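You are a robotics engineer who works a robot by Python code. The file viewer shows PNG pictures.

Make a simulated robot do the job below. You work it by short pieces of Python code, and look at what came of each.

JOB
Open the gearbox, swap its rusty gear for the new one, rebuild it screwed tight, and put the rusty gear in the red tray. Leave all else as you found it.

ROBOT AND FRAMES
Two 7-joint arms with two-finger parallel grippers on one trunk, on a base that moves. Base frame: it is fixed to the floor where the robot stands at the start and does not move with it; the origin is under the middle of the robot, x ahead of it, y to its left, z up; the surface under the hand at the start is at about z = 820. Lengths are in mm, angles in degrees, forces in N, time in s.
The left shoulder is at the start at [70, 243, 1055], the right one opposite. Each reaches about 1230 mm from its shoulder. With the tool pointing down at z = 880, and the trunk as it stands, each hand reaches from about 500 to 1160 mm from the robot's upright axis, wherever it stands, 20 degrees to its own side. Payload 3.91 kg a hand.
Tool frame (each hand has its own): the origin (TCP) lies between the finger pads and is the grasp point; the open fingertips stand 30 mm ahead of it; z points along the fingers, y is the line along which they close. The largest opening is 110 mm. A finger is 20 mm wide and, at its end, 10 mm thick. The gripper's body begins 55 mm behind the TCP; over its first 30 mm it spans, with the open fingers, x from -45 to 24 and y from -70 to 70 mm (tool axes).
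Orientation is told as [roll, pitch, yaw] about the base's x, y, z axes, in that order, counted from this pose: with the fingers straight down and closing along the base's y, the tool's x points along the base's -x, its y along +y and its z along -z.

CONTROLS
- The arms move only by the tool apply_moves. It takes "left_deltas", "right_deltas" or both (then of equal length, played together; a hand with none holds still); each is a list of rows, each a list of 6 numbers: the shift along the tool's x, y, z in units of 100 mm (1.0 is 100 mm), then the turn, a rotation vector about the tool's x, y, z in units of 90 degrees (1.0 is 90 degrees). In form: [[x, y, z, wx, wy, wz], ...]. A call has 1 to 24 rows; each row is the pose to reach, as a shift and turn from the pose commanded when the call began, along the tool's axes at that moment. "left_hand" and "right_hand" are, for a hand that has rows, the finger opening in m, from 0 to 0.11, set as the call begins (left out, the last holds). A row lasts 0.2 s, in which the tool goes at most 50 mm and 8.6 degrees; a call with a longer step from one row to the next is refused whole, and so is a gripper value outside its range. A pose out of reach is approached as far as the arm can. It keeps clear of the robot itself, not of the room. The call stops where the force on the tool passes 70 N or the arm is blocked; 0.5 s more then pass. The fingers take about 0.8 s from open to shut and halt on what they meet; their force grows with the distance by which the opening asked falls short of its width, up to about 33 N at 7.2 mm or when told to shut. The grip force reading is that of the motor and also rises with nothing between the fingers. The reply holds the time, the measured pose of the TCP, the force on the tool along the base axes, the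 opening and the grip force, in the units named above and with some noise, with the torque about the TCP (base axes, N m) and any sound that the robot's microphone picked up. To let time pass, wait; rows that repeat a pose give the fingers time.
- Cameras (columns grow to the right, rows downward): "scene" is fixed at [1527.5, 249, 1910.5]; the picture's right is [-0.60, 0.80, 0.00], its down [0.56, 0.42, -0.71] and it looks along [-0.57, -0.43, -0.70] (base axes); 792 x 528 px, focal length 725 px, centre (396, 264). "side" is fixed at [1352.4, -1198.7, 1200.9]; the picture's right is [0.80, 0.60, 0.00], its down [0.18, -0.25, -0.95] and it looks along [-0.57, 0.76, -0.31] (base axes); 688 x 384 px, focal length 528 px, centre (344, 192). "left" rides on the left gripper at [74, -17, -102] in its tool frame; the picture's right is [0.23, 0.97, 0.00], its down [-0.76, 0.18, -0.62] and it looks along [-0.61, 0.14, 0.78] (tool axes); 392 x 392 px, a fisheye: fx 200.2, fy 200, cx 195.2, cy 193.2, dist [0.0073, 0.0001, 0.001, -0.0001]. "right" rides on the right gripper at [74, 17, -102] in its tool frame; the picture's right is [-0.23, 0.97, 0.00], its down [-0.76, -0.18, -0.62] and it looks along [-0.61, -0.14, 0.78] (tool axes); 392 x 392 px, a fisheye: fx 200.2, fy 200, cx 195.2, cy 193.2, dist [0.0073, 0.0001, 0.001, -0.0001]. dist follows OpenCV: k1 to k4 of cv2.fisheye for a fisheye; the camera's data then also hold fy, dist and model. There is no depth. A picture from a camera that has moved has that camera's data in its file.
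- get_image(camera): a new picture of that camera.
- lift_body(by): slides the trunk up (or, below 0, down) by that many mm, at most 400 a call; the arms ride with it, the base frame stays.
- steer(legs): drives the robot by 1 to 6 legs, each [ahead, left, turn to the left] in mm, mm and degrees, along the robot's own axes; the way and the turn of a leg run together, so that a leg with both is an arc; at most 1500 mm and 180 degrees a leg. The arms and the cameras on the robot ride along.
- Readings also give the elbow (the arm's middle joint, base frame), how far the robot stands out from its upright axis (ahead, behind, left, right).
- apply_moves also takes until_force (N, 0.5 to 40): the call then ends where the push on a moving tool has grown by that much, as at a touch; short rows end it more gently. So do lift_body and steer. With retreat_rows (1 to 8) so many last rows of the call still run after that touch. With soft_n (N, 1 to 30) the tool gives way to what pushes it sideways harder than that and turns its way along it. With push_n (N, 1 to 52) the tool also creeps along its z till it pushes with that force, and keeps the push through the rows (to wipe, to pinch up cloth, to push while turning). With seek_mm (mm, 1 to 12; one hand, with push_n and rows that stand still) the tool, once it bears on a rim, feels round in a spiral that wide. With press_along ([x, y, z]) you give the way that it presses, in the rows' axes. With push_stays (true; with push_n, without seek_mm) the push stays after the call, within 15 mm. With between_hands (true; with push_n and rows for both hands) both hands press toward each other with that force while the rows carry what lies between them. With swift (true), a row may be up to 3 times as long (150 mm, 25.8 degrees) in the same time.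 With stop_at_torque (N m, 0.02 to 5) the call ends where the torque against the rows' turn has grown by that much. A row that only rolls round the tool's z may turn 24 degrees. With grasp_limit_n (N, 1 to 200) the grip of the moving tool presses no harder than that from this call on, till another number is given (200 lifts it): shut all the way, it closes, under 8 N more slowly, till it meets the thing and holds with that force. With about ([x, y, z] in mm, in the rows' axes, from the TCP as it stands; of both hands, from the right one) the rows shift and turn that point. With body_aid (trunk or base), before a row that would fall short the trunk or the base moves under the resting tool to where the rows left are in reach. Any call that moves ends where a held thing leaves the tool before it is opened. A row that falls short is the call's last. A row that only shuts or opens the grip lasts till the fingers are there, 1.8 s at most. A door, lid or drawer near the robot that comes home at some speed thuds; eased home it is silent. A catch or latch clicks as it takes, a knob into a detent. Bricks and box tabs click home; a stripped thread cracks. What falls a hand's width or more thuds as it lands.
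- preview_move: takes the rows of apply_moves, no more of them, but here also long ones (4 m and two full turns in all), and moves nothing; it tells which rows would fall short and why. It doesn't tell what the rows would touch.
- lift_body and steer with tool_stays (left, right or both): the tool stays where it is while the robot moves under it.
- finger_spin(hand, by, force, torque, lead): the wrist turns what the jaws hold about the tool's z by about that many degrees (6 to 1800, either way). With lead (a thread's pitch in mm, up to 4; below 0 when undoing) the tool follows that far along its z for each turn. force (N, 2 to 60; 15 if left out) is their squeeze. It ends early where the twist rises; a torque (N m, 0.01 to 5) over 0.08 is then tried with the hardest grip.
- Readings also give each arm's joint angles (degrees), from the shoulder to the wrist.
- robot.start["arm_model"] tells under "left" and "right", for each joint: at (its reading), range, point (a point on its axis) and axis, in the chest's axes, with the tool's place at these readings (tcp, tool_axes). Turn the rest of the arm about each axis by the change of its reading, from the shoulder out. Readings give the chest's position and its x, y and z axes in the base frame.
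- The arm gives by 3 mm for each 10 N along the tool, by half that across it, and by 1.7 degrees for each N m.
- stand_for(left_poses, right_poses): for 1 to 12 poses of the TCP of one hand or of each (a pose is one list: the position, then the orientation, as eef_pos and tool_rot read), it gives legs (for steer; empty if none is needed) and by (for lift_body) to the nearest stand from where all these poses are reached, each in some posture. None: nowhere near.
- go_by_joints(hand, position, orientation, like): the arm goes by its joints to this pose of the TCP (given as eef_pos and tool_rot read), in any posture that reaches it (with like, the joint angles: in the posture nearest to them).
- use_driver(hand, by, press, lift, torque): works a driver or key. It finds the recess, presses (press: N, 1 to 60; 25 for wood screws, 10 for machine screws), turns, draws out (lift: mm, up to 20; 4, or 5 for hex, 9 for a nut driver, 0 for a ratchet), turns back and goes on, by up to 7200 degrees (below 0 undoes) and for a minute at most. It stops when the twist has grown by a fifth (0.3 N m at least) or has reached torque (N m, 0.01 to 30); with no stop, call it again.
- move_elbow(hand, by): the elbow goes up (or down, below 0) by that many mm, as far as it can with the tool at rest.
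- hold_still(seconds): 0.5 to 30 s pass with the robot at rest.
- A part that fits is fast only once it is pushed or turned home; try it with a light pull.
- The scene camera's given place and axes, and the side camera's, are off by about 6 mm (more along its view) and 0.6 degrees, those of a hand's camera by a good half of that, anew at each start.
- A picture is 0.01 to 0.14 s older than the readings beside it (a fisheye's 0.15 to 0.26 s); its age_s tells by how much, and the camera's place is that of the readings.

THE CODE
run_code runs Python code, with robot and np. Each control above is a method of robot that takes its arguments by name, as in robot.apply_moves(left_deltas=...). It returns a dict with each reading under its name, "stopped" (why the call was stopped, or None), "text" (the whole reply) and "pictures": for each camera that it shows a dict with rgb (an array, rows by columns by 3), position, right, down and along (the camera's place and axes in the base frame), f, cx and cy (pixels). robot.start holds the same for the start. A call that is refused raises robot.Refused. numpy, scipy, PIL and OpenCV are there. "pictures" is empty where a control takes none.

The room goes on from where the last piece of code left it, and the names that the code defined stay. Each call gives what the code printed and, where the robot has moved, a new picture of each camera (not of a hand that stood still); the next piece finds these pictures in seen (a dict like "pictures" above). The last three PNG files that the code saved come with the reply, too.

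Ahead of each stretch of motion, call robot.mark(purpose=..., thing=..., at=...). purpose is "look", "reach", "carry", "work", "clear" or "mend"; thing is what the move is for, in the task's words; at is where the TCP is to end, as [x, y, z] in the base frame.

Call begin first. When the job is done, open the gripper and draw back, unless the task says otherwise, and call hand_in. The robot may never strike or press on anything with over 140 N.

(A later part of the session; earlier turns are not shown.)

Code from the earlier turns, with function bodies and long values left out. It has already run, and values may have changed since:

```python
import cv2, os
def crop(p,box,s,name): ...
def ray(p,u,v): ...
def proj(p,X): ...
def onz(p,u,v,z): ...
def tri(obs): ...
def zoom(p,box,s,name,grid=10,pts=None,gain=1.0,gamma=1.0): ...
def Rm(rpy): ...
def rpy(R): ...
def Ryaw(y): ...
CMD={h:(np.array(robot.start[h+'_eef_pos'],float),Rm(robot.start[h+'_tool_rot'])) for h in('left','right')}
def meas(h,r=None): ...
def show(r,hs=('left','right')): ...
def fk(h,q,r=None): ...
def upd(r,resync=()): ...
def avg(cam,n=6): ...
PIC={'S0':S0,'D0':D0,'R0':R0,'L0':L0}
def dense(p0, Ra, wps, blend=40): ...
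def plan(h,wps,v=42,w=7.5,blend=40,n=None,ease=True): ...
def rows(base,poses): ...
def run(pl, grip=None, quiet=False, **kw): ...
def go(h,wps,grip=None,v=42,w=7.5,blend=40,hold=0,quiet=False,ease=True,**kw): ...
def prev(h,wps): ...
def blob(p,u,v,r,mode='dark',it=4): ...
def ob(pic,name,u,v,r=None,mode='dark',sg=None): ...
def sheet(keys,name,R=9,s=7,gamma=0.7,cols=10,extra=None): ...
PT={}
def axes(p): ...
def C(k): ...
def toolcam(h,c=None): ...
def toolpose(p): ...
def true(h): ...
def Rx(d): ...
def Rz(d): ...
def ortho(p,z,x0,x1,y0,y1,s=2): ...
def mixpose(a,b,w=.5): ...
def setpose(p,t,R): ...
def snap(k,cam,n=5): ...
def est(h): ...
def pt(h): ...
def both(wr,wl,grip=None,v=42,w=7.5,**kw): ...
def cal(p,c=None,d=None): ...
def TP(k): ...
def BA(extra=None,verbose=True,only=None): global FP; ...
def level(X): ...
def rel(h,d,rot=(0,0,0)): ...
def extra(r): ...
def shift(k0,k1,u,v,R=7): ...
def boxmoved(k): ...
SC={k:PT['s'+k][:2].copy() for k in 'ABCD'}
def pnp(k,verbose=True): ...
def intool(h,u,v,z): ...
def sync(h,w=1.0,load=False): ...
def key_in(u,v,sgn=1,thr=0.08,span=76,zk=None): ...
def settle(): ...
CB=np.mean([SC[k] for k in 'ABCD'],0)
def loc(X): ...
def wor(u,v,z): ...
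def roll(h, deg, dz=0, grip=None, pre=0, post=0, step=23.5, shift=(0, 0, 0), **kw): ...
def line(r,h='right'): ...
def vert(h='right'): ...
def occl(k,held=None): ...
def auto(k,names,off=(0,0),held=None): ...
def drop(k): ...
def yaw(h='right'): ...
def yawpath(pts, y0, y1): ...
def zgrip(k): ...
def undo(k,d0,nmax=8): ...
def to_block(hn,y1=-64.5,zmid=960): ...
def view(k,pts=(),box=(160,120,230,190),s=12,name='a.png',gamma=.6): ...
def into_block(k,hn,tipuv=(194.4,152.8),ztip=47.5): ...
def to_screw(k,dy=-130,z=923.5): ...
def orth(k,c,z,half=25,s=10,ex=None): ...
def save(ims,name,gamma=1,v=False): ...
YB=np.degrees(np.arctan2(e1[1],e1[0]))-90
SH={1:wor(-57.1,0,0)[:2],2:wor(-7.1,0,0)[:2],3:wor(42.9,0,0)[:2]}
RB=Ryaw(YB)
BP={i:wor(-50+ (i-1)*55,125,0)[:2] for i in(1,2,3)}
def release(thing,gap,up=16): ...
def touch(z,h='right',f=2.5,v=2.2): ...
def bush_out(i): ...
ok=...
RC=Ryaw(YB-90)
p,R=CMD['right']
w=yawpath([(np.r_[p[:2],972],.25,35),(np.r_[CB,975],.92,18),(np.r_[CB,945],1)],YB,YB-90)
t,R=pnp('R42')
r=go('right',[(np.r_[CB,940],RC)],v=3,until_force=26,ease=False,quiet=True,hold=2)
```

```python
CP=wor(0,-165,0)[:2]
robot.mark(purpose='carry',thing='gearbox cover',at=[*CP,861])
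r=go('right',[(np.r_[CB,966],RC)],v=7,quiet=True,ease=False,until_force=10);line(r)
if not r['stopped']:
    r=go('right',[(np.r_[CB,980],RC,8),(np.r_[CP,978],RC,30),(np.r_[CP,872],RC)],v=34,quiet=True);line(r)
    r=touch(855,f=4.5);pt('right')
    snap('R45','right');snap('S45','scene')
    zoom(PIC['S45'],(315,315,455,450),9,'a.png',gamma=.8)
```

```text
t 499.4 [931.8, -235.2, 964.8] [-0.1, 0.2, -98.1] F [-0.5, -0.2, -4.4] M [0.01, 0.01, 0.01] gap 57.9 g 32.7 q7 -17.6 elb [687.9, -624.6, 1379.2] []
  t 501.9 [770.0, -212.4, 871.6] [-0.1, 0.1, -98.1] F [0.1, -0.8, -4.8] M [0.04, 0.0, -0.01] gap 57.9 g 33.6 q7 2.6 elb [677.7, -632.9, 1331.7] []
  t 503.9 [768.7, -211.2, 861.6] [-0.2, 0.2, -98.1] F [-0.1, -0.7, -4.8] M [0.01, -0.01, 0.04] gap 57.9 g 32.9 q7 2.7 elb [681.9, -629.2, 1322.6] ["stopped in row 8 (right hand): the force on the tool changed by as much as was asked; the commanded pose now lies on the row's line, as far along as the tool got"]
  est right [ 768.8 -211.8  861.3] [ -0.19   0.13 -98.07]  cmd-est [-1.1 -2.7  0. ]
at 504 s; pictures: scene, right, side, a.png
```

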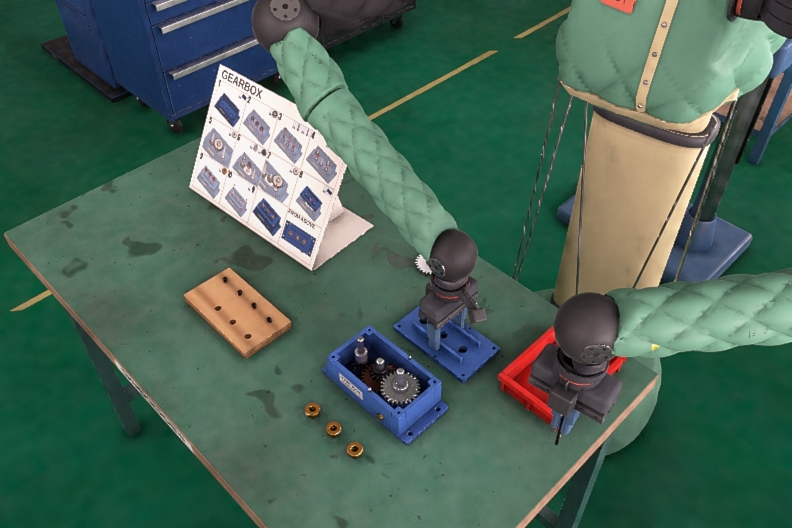

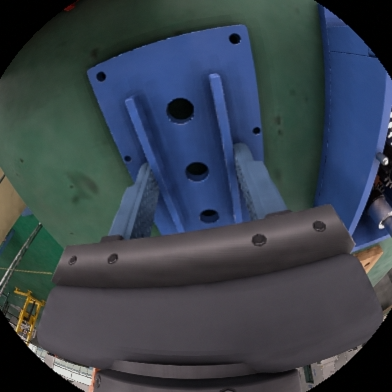

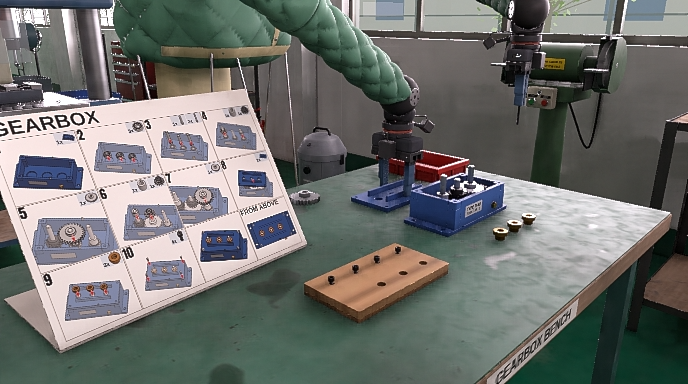

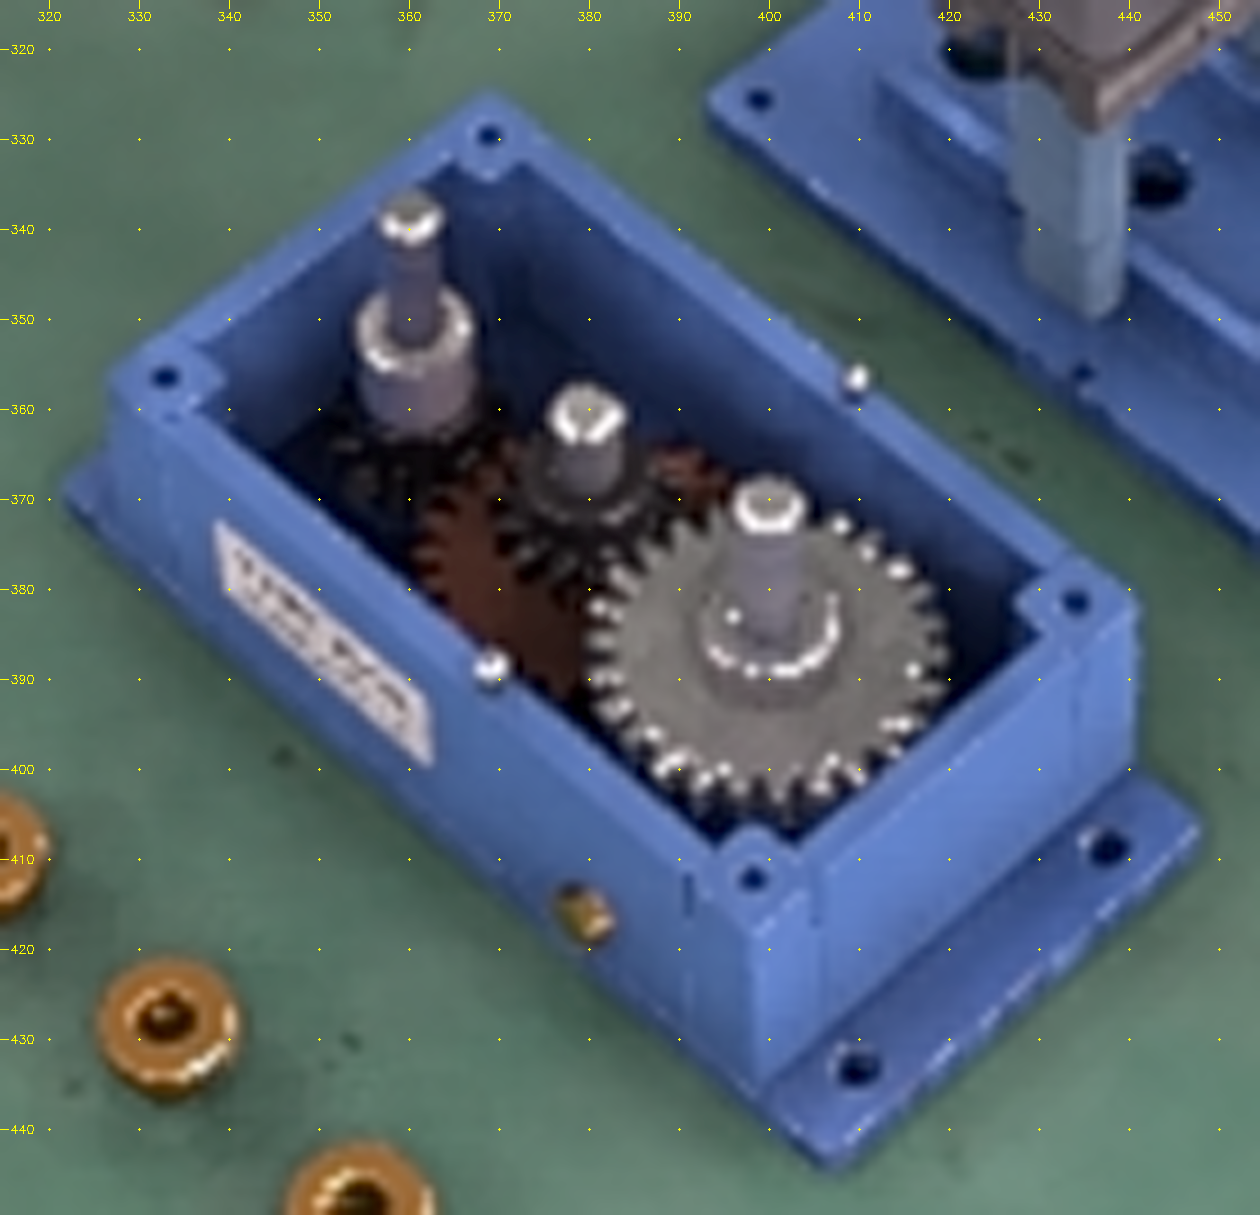

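```python
COVERPOSE=est('right'); print(COVERPOSE[0])
CMD['right']=(np.r_[est('right')[0][:2],861.3],RC); sync('right',.3)
p,R=CMD['right']; robot.mark(purpose='clear',thing='gearbox cover',at=list(p+[0,0,20]))
run({'right':[(p-[0,0,1],R)]},quiet=True); CMD['right']=(p-[0,0,1],R)
release('gearbox cover',70,up=20)
p,R=CMD['right']; robot.mark(purpose='reach',thing='output gear',at=[*SH[3],905])
r=go('right',[(np.r_[p[:2],972],RC,35),(np.r_[SH[3],972],RC,18),(np.r_[SH[3],950],RC)],grip=62,quiet=True); r=settle(); line(r); pt('right')
snap('R46','right');snap('S46','scene');snap('D46','side')
for k in 'ABCD': PT['fh'+k]=np.r_[SC[k],882.0]   # tapped holes in the housing
print(auto('R46',['fhA','fhB','fhC','fhD','fC','fD','sp3','sp4','sp5']))
t,R=pnp('R46');print(t,rpy(R),SH[3])
view('R46',box=(110,70,290,235),s=7,gamma=.55)
```

```text
[ 768.78957812 -211.81127363  861.34069049]
  t 508.4 [936.0, -195.1, 948.6] [0.1, 0.2, -98.1] F [-0.2, 0.4, -0.3] M [0.0, 0.01, 0.05] gap 61.8 g 0.2 q7 -15.9 elb [700.6, -594.5, 1360.2] []
  est right [ 935.5 -195.4  948.7] [  0.13   0.21 -98.16]  cmd-est [1.5 0.4 1.3]
[('R46', 'fhC'), ('R46', 'fhD'), ('R46', 'fC'), ('R46', 'fD'), ('R46', 'sp3'), ('R46', 'sp4')]
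  pnp R46 [-0.47 -0.64 -0.02  0.01  0.06  0.  ] {} 6
[ 935.06305481 -196.04542121  948.65893777] [ 6.57178199e-02  2.12185780e-01 -9.81592331e+01] [ 937.06070425 -195.02433955]
at 508 s; pictures: scene, right, side, a.png
```

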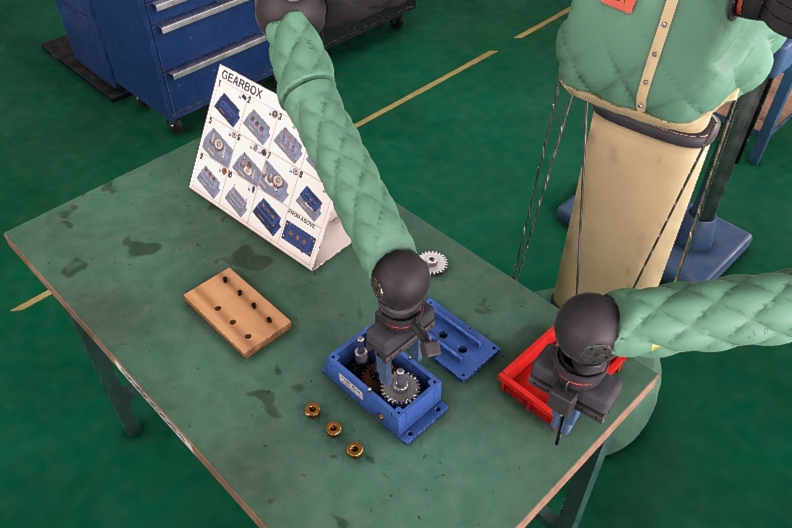

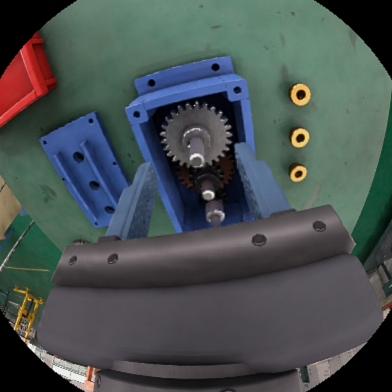

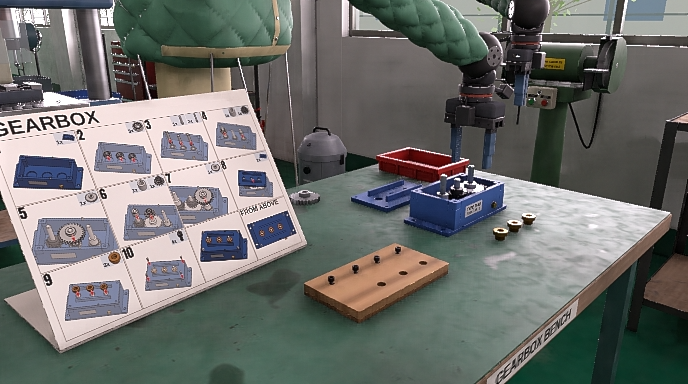

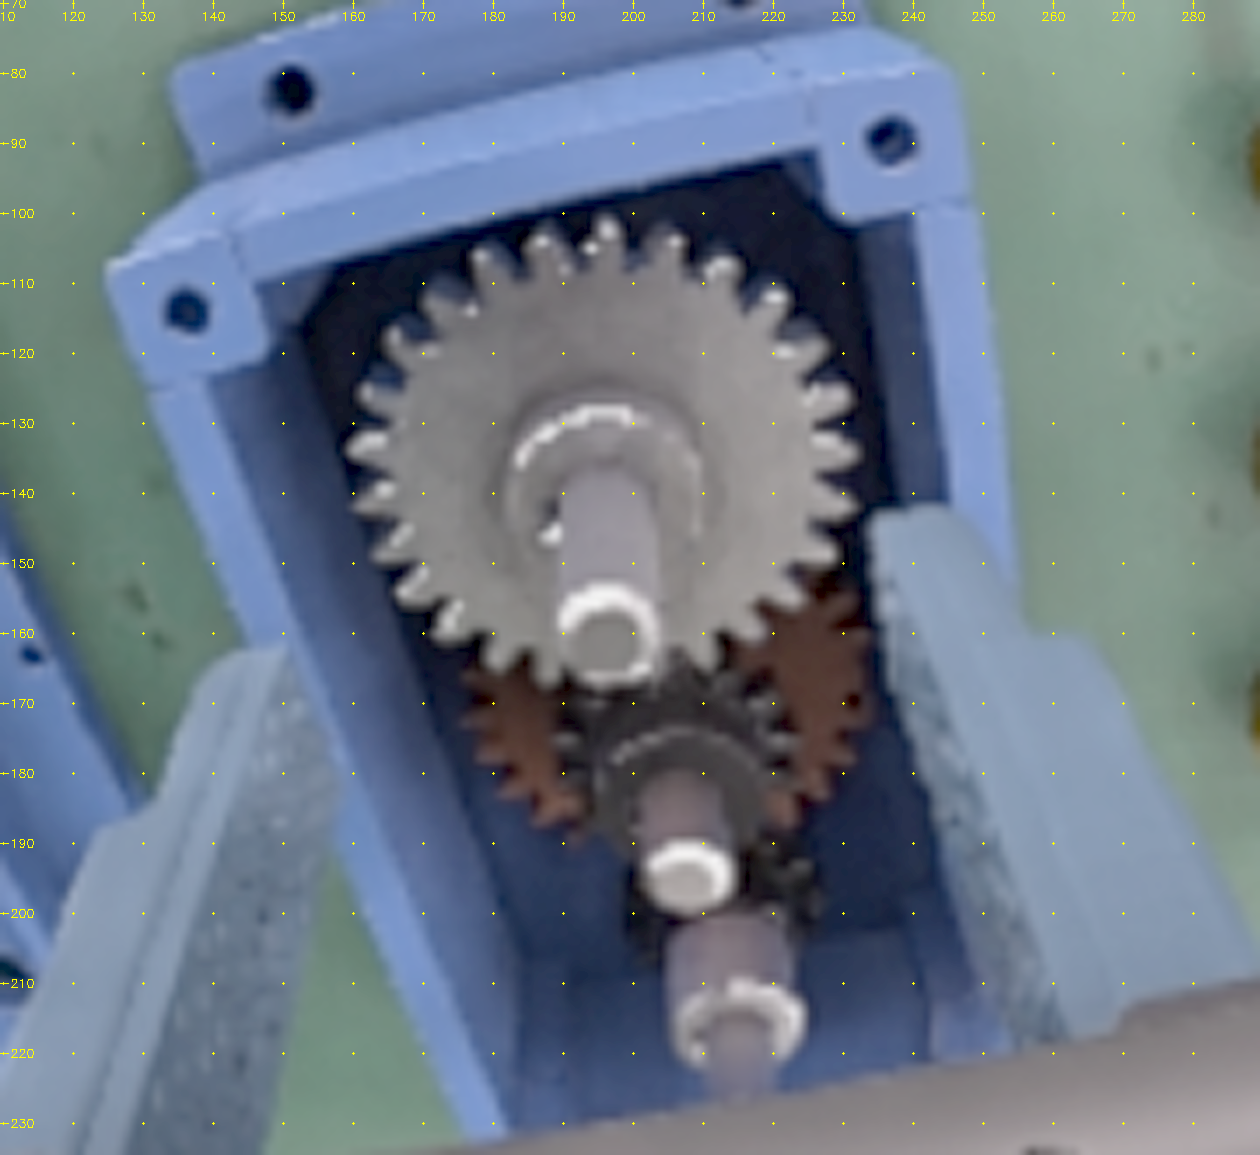

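```python
def samp(k,W,ch=None):
    uv=proj(C(k),W.reshape(-1,3)).astype(np.float32).reshape(1,-1,2)
    im=PIC[k]['rgb'].astype(np.float32); im=im.mean(2) if ch is None else (im[...,0]-im[...,2] if ch=='rb' else im[...,ch])
    return cv2.remap(im,uv[...,0],uv[...,1],cv2.INTER_CUBIC).reshape(W.shape[:-1])
def teeth(k,c,z,r,N,a0=0,a1=360,ch=None):
    a=np.radians(np.arange(a0,a1,0.5)); W=np.c_[c[0]+r*np.cos(a),c[1]+r*np.sin(a),np.full(len(a),z)]
    g=samp(k,W,ch); from scipy.ndimage import uniform_filter1d
    g=g-uniform_filter1d(g,int(720/N),mode='nearest'); f=(g*np.exp(1j*N*a)).mean()
    return abs(f),(np.degrees(np.angle(f))/N)%(360/N)
def bestteeth(k,c,zs,r,Ns,a0=0,a1=360,ch=None,top=4):
    o=sorted([(round(teeth(k,c,z,r,N,a0,a1,ch)[0],2),N,z,round(teeth(k,c,z,r,N,a0,a1,ch)[1],2)) for z in zs for N in Ns],reverse=True); return o[:top]
print('out',bestteeth('R46',SH[3],np.arange(860,884,1.),34.5,range(24,31),-30,200))
print('out S',bestteeth('S45',SH[3],np.arange(860,884,1.),34.5,range(24,31),-100,200))
print('rust',bestteeth('R46',SH[2],np.arange(835,865,1.),34.5,[27],-50,10,'rb'),bestteeth('R46',SH[2],np.arange(835,865,1.),34.5,[27],160,220,'rb'))
print('new',bestteeth('S0',PT['g'],np.arange(825,840,1.),34.5,range(24,31)))
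def zaxis(k,c,u,v):
    zs=np.arange(825,930,.1); e=np.linalg.norm(proj(C(k),np.c_[np.tile(c,(len(zs),1)),zs])-[u,v],axis=1); return round(zs[e.argmin()],1),round(e.min(),1)
print('hub3',zaxis('R46',SH[3],196,140.7),zaxis('S45',SH[3],400,383.7),'hub2',zaxis('R46',SH[2],206.5,183.5),zaxis('S45',SH[2],379.5,367),'spacer',zaxis('S45',SH[1],360.5,351))
print('tops',zaxis('R46',SH[3],196.3,161.3),zaxis('R46',SH[2],207.8,195.8))
save([orth('R46',wor(15,0,0),872,(75,48),8)],'a.png',.55)
save([orth('R46',wor(15,0,0),850,(75,48),8)],'b.png',.55)
save([orth('S45',wor(0,0,0),850,(85,48),8)],'c.png',.5)
```

```text
out [(np.float64(16.58), 26, np.float64(871.0), np.float64(12.62)), (np.float64(16.58), 26, np.float64(870.0), np.float64(12.65)), (np.float64(15.58), 26, np.float64(872.0), np.float64(12.68)), (np.float64(15.33), 26, np.float64(869.0), np.float64(12.76))]
out S [(np.float64(17.21), 26, np.float64(870.0), np.float64(13.0)), (np.float64(16.59), 26, np.float64(871.0), np.float64(13.21)), (np.float64(16.3), 27, np.float64(872.0), np.float64(13.28)), (np.float64(16.09), 27, np.float64(873.0), np.float64(0.24))]
rust [(np.float64(1.4), 27, np.float64(847.0), np.float64(8.04)), (np.float64(1.39), 27, np.float64(846.0), np.float64(7.28)), (np.float64(1.35), 27, np.float64(848.0), np.float64(8.87)), (np.float64(1.33), 27, np.float64(845.0), np.float64(6.43))] [(np.float64(3.58), 27, np.float64(847.0), np.float64(9.55)), (np.float64(3.56), 27, np.float64(848.0), np.float64(8.78)), (np.float64(3.49), 27, np.float64(846.0), np.float64(10.32)), (np.float64(3.43), 27, np.float64(849.0), np.float64(7.98))]
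new [(np.float64(19.47), 26, np.float64(829.0), np.float64(2.94)), (np.float64(17.74), 26, np.float64(830.0), np.float64(2.93)), (np.float64(16.16), 26, np.float64(828.0), np.float64(2.99)), (np.float64(13.92), 28, np.float64(826.0), np.float64(5.43))]
hub3 (np.float64(879.7), np.float64(0.1)) (np.float64(878.8), np.float64(0.2)) hub2 (np.float64(879.5), np.float64(0.2)) (np.float64(879.4), np.float64(0.6)) spacer (np.float64(879.7), np.float64(0.3))
tops (np.float64(918.7), np.float64(0.3)) (np.float64(900.0), np.float64(0.1))
at 508 s; pictures: a.png, b.png, c.png
```

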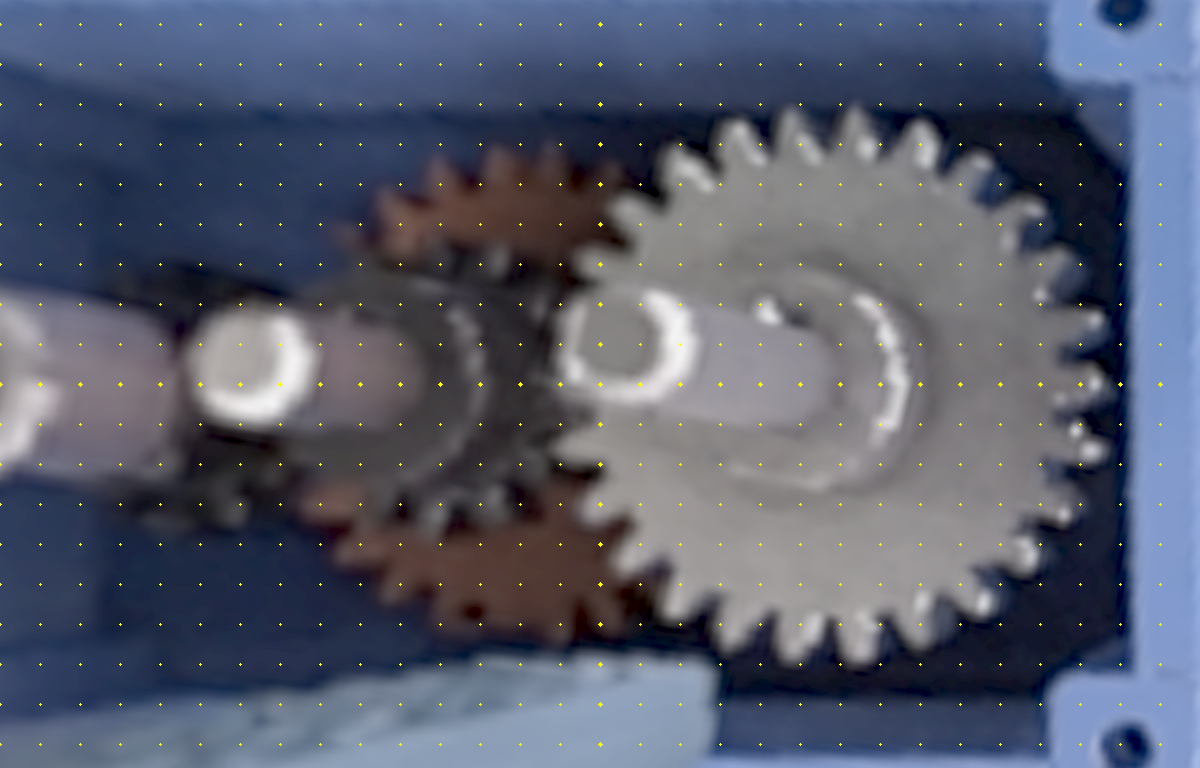

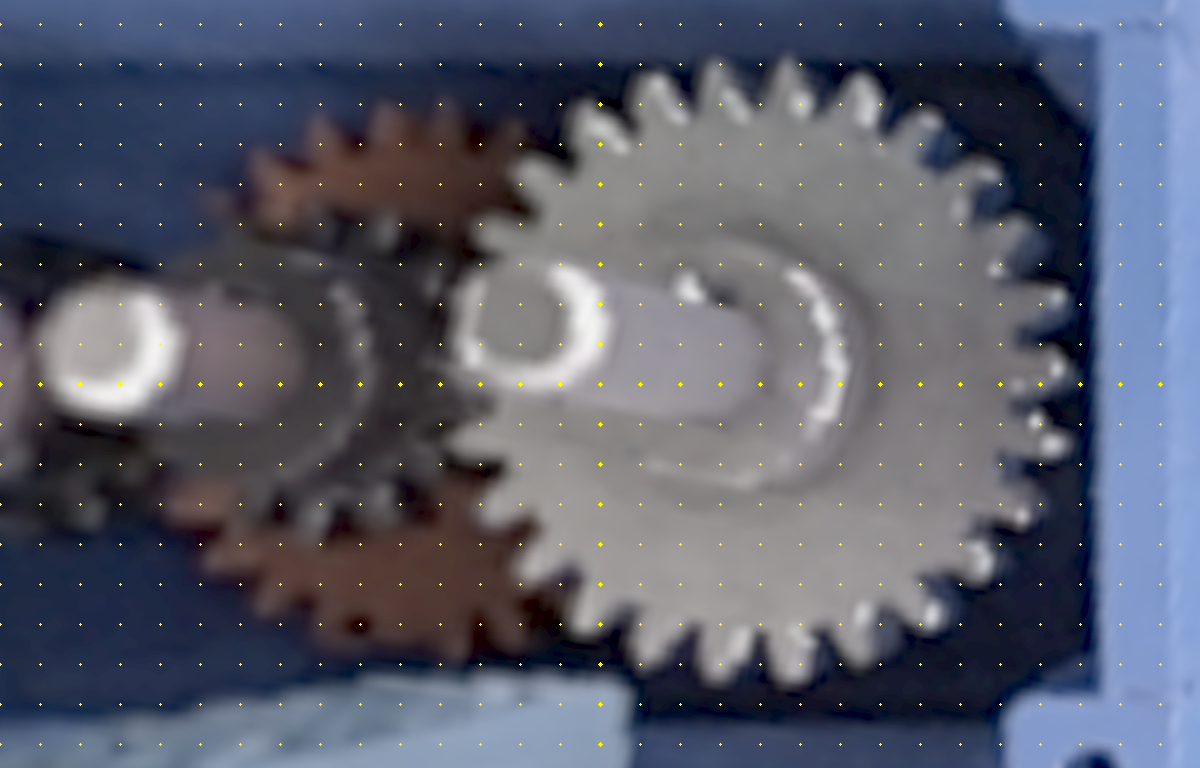

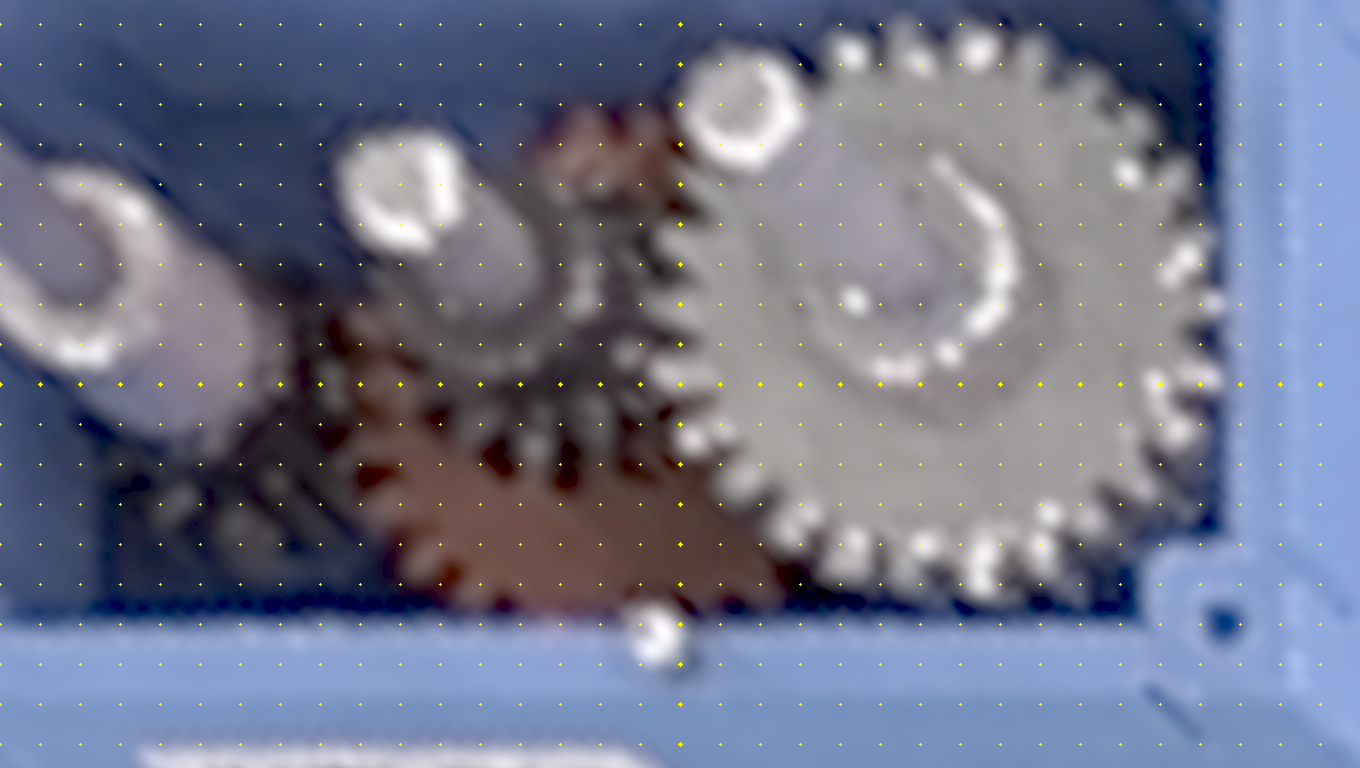

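```python
CMD['right']=TP('R46')
robot.mark(purpose='reach',thing='output gear',at=[*SH[3],901])
r=go('right',[(np.r_[SH[3],906],RC)],v=14,grip=36,quiet=True)
r=touch(897,v=1.8); pt('right')
p,R=CMD['right']
r=run({'right':[(p+[0,0,0.8],R)]*3},{'right':16},quiet=True);line(r)
snap('R47','right'); print(auto('R47',['fhC','fhD','fC','fD','sp3','sp4','sp5'])); t,R=pnp('R47');print(t,rpy(R),SH[3])
view('R47',box=(120,90,280,230),s=7,gamma=.55)
```

```text
t 511.2 [939.0, -195.3, 901.3] [0.0, 0.1, -98.1] F [0.2, 0.7, -0.5] M [0.02, -0.02, 0.02] gap 35.8 g 0.1 q7 -16.8 elb [701.2, -583.2, 1334.8] ["stopped in row 5 (right hand): the force on the tool changed by as much as was asked; the commanded pose now lies on the row's line, as far along as the tool got"]
  est right [ 938.1 -195.1  901. ] [-2.000e-02  1.900e-01 -9.813e+01]  cmd-est [-1.   0.1  0. ]
  t 512.4 [937.7, -195.1, 901.6] [-0.1, 0.2, -98.0] F [-2.0, 0.9, -0.2] M [0.01, 0.04, -0.01] gap 25.1 g 31.7 q7 -17.0 elb [701.2, -583.2, 1334.8] []
[('R47', 'fhC'), ('R47', 'fhD'), ('R47', 'fC'), ('R47', 'fD'), ('R47', 'sp3'), ('R47', 'sp5')]
  pnp R47 [ 0.51 -1.    0.14 -0.   -0.    0.05] {'fC': [0.1, 0.7], 'sp5': [3.3, -1.0]} 6
[ 938.23757111 -195.82261826  901.82185528] [-6.01198619e-02  1.93793873e-01 -9.80546104e+01] [ 937.06070425 -195.02433955]
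at 512 s; pictures: scene, right, side, a.png
```

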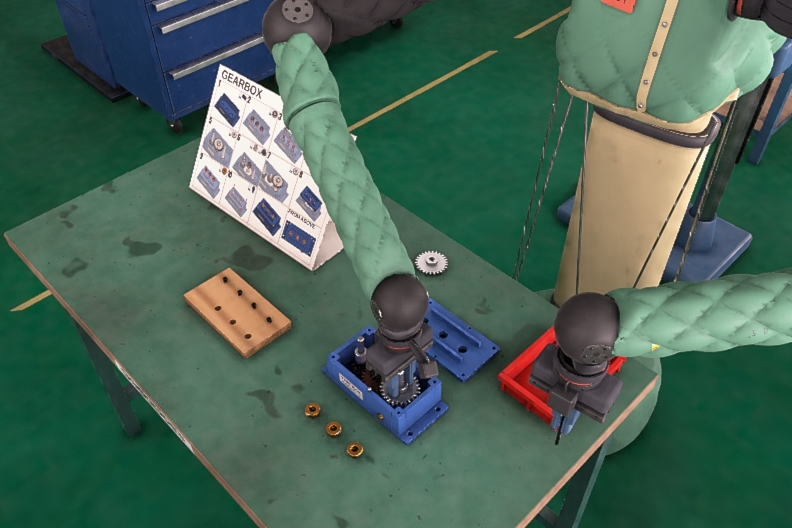

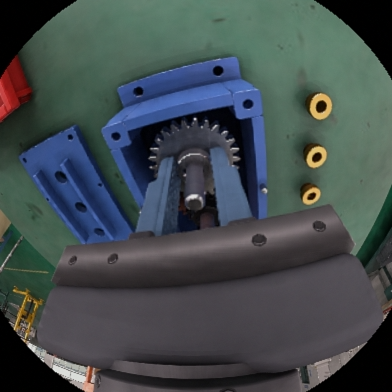

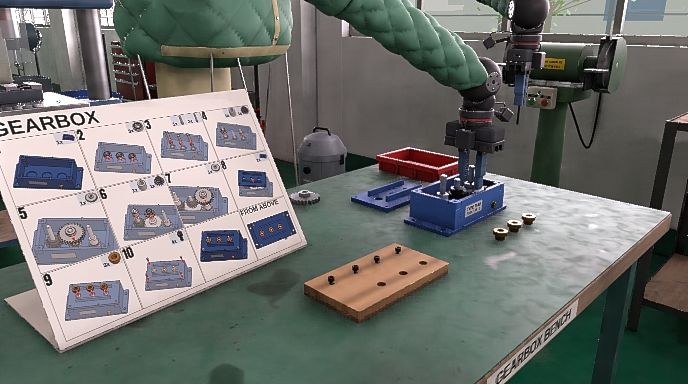

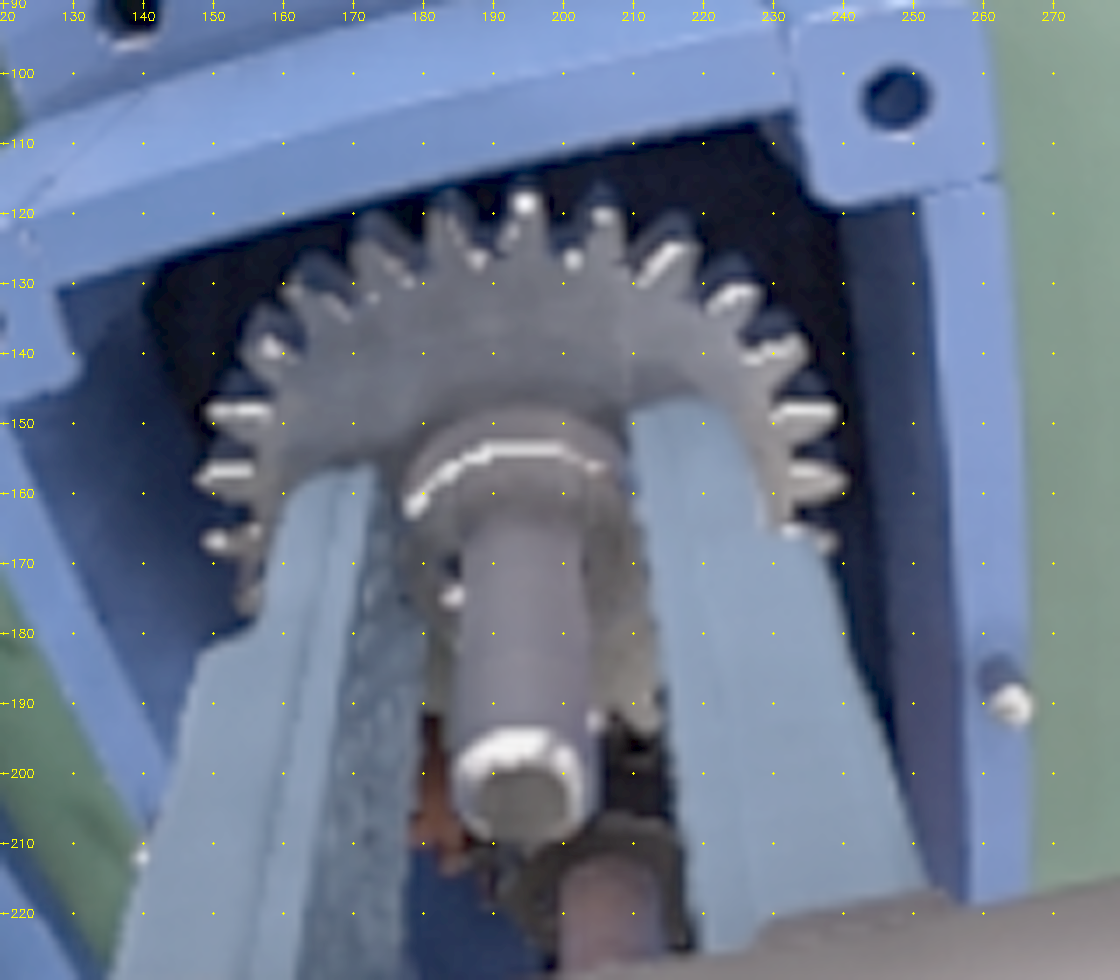

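```python
robot.mark(purpose='carry',thing='output gear',at=[*wor(-172,0,0)[:2],861])
p,R=CMD['right']; p=p+[-0.5,0,0]
r=go('right',[(np.r_[p[:2],930],R)],v=4,until_force=10,ease=False,quiet=True);line(r)
snap('R48','right');snap('D48','side')
view('R48',box=(120,90,280,230),s=7,gamma=.55); zoom(PIC['D48'],(420,140,510,215),12,'b.png',gamma=.8)
```

```text
t 514.4 [938.5, -195.1, 928.9] [0.0, 0.2, -98.0] F [1.0, 0.7, -2.7] M [-0.03, -0.01, 0.0] gap 25.1 g 31.7 q7 -16.5 elb [703.9, -589.0, 1347.4] []
at 514 s; pictures: scene, right, side, a.png, b.png
```

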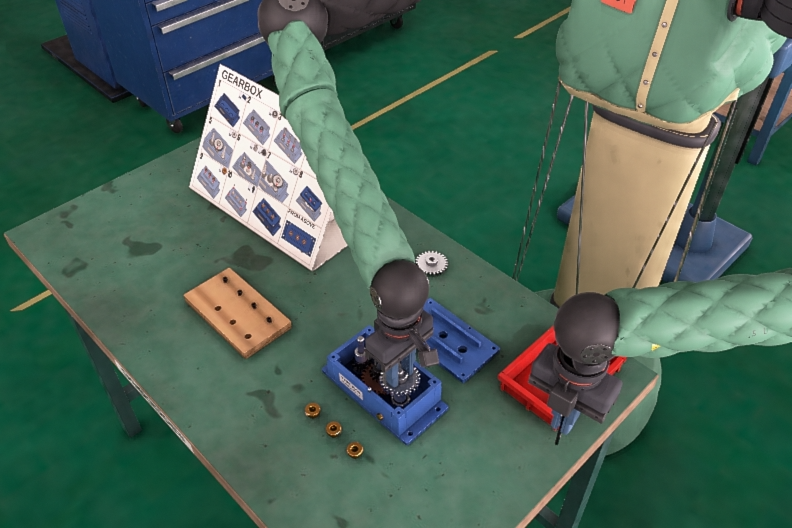

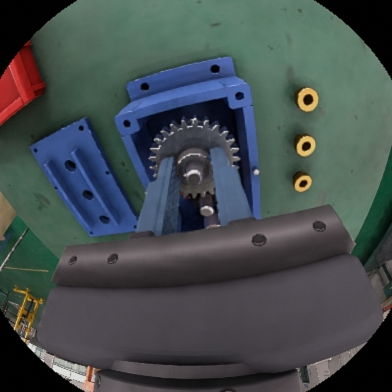

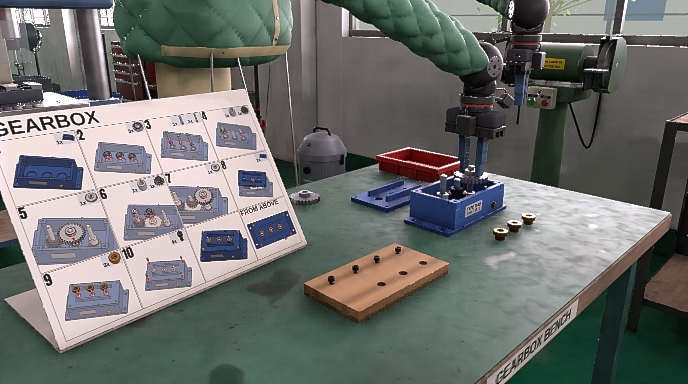

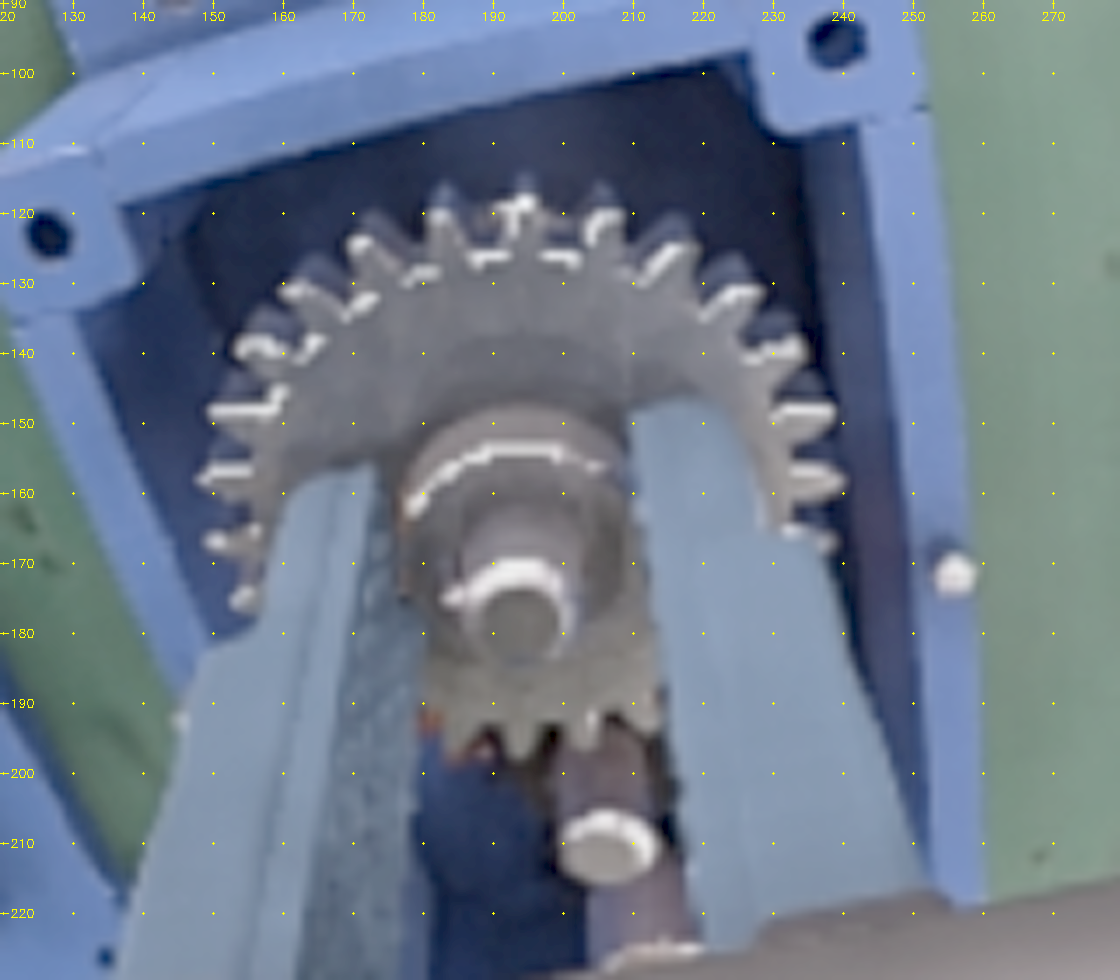

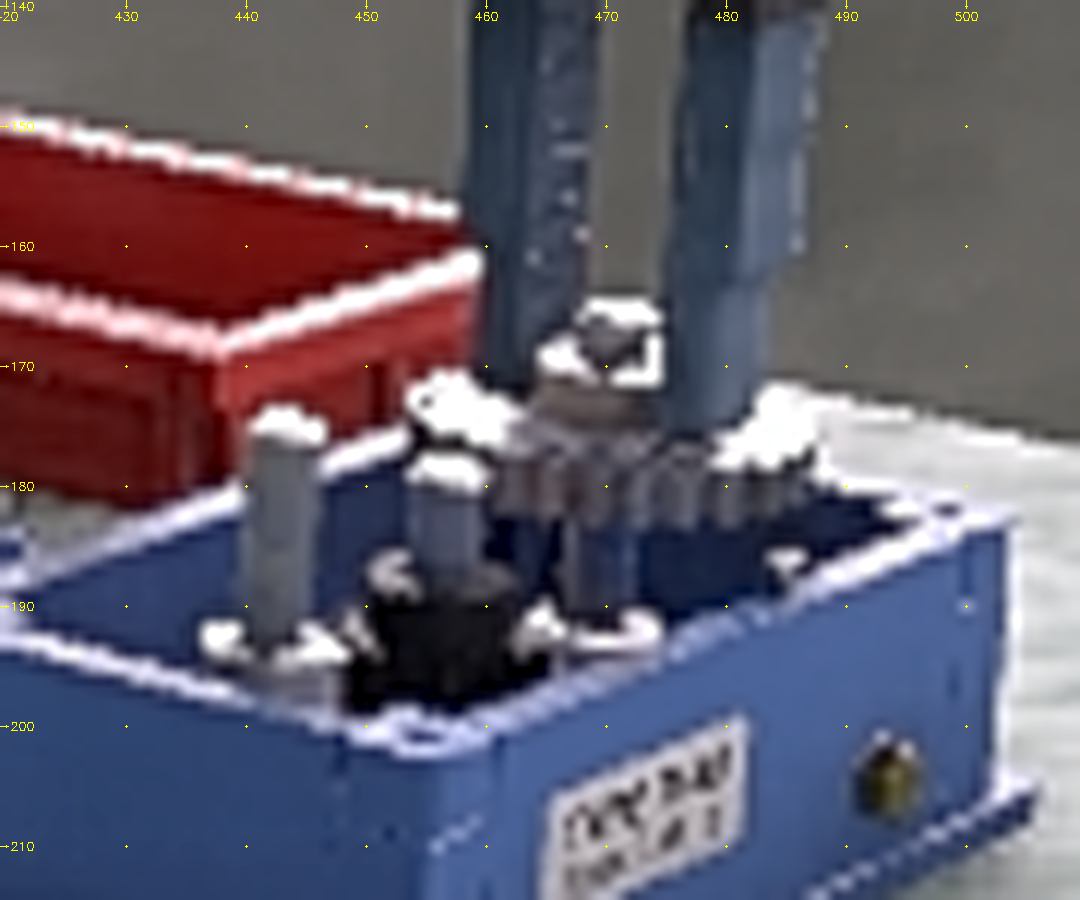

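```python
G3P=wor(-172,-5,0)[:2]; PINP=wor(-165,70,0)[:2]
p,R=CMD['right']
r=go('right',[(np.r_[p[:2],965],R)],v=6,until_force=8,ease=False,quiet=True);line(r)
if not r['stopped']:
    r=go('right',[(np.r_[p[:2],980],R,8),(np.r_[G3P,980],R,30),(np.r_[G3P,870],R)],v=36,quiet=True);line(r)
    r=touch(855,f=3.5);pt('right')
    snap('R49','right');snap('S49','scene')
    zoom(PIC['S49'],(315,315,455,450),9,'a.png',gamma=.7)
```

```text
t 516.1 [938.9, -195.9, 964.3] [0.0, 0.2, -98.0] F [0.4, -0.5, -3.1] M [-0.01, 0.02, 0.01] gap 25.1 g 31.4 q7 -16.3 elb [704.8, -598.6, 1368.6] []
  t 519.4 [902.8, -407.3, 870.9] [0.0, -0.2, -98.1] F [0.5, 0.3, -2.7] M [0.01, 0.02, -0.04] gap 25.1 g 31.6 q7 -26.7 elb [621.4, -729.5, 1338.8] []
  t 521.2 [903.7, -408.0, 861.7] [0.0, -0.2, -98.1] F [0.9, 1.1, -2.8] M [-0.03, 0.0, -0.01] gap 25.1 g 31.3 q7 -26.7 elb [619.9, -730.8, 1332.1] ["stopped in row 7 (right hand): the force on the tool changed by as much as was asked; the commanded pose now lies on the row's line, as far along as the tool got"]
  est right [ 903.4 -407.7  862.1] [-2.000e-02 -1.600e-01 -9.813e+01]  cmd-est [-1.3  0.6  0. ]
at 521 s; pictures: scene, right, side, a.png
```

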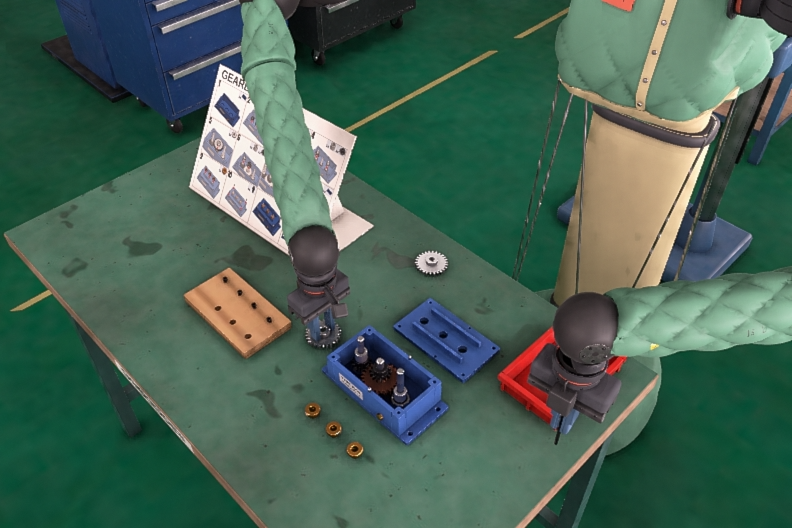

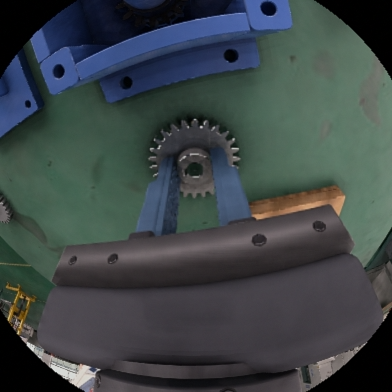

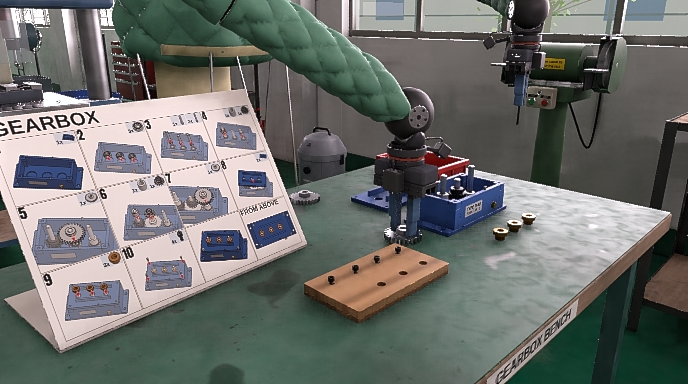

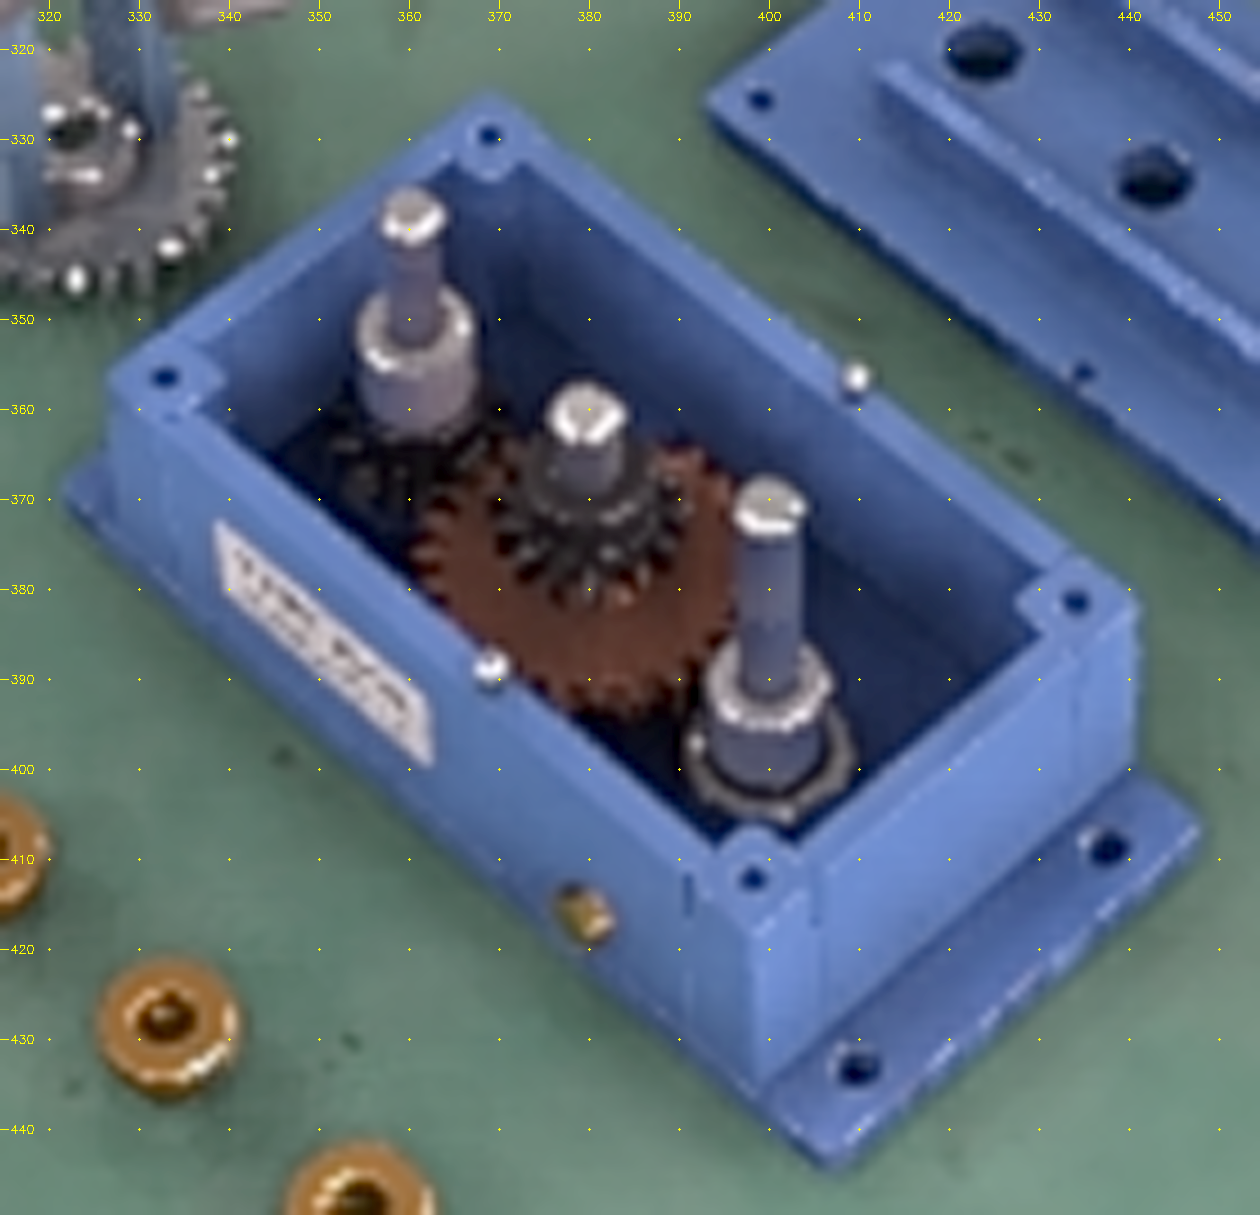

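```python
def setdown(thing,gap,dz=0.7,up=16):
    p,R=CMD['right']; robot.mark(purpose='clear',thing=thing,at=list(p+[0,0,up]))
    q=p-[0,0,dz]
    return run({'right':[(q,R),(q,R),(q+[0,0,2],R),(p+[0,0,up],R)]},{'right':gap},quiet=True)
G3POSE=est('right'); sync('right',.4)
setdown('output gear',38)
p,R=CMD['right']; robot.mark(purpose='reach',thing='middle pinion',at=[*SH[2],901.8])
r=go('right',[(np.r_[p[:2],970],RC,35),(np.r_[SH[2],970],RC,22),(np.r_[SH[2],925],RC)],quiet=True); r=settle(); line(r); pt('right')
snap('R50','right')
print(auto('R50',['fhA','fhB','fhC','fhD','sp3','sp4']))
t,R=pnp('R50');print(t,rpy(R),SH[2])
view('R50',[proj(C('R50'),np.r_[SH[2],z]) for z in(880,900)],box=(120,70,280,230),s=7,gamma=.5)
```

```text
t 525.4 [929.3, -244.2, 922.0] [-0.1, -0.2, -98.1] F [-0.4, -0.2, 0.1] M [-0.01, -0.02, 0.0] gap 38.3 g 0.1 q7 -18.1 elb [689.8, -626.1, 1346.1] []
  est right [ 929.5 -244.2  922.4] [-4.00e-02 -1.60e-01 -9.81e+01]  cmd-est [ 0.5 -0.4  2.6]
[('R50', 'fhC'), ('R50', 'fhD'), ('R50', 'sp3')]
  pnp R50 [ 0.47  0.54  0.27  0.03 -0.01 -0.02] {} 3
[ 930.01324448 -243.6226854   922.68750671] [-3.85285144e-02 -1.21853443e-01 -9.81162805e+01] [ 930.08085431 -244.53475962]
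at 525 s; pictures: scene, right, side, a.png
```

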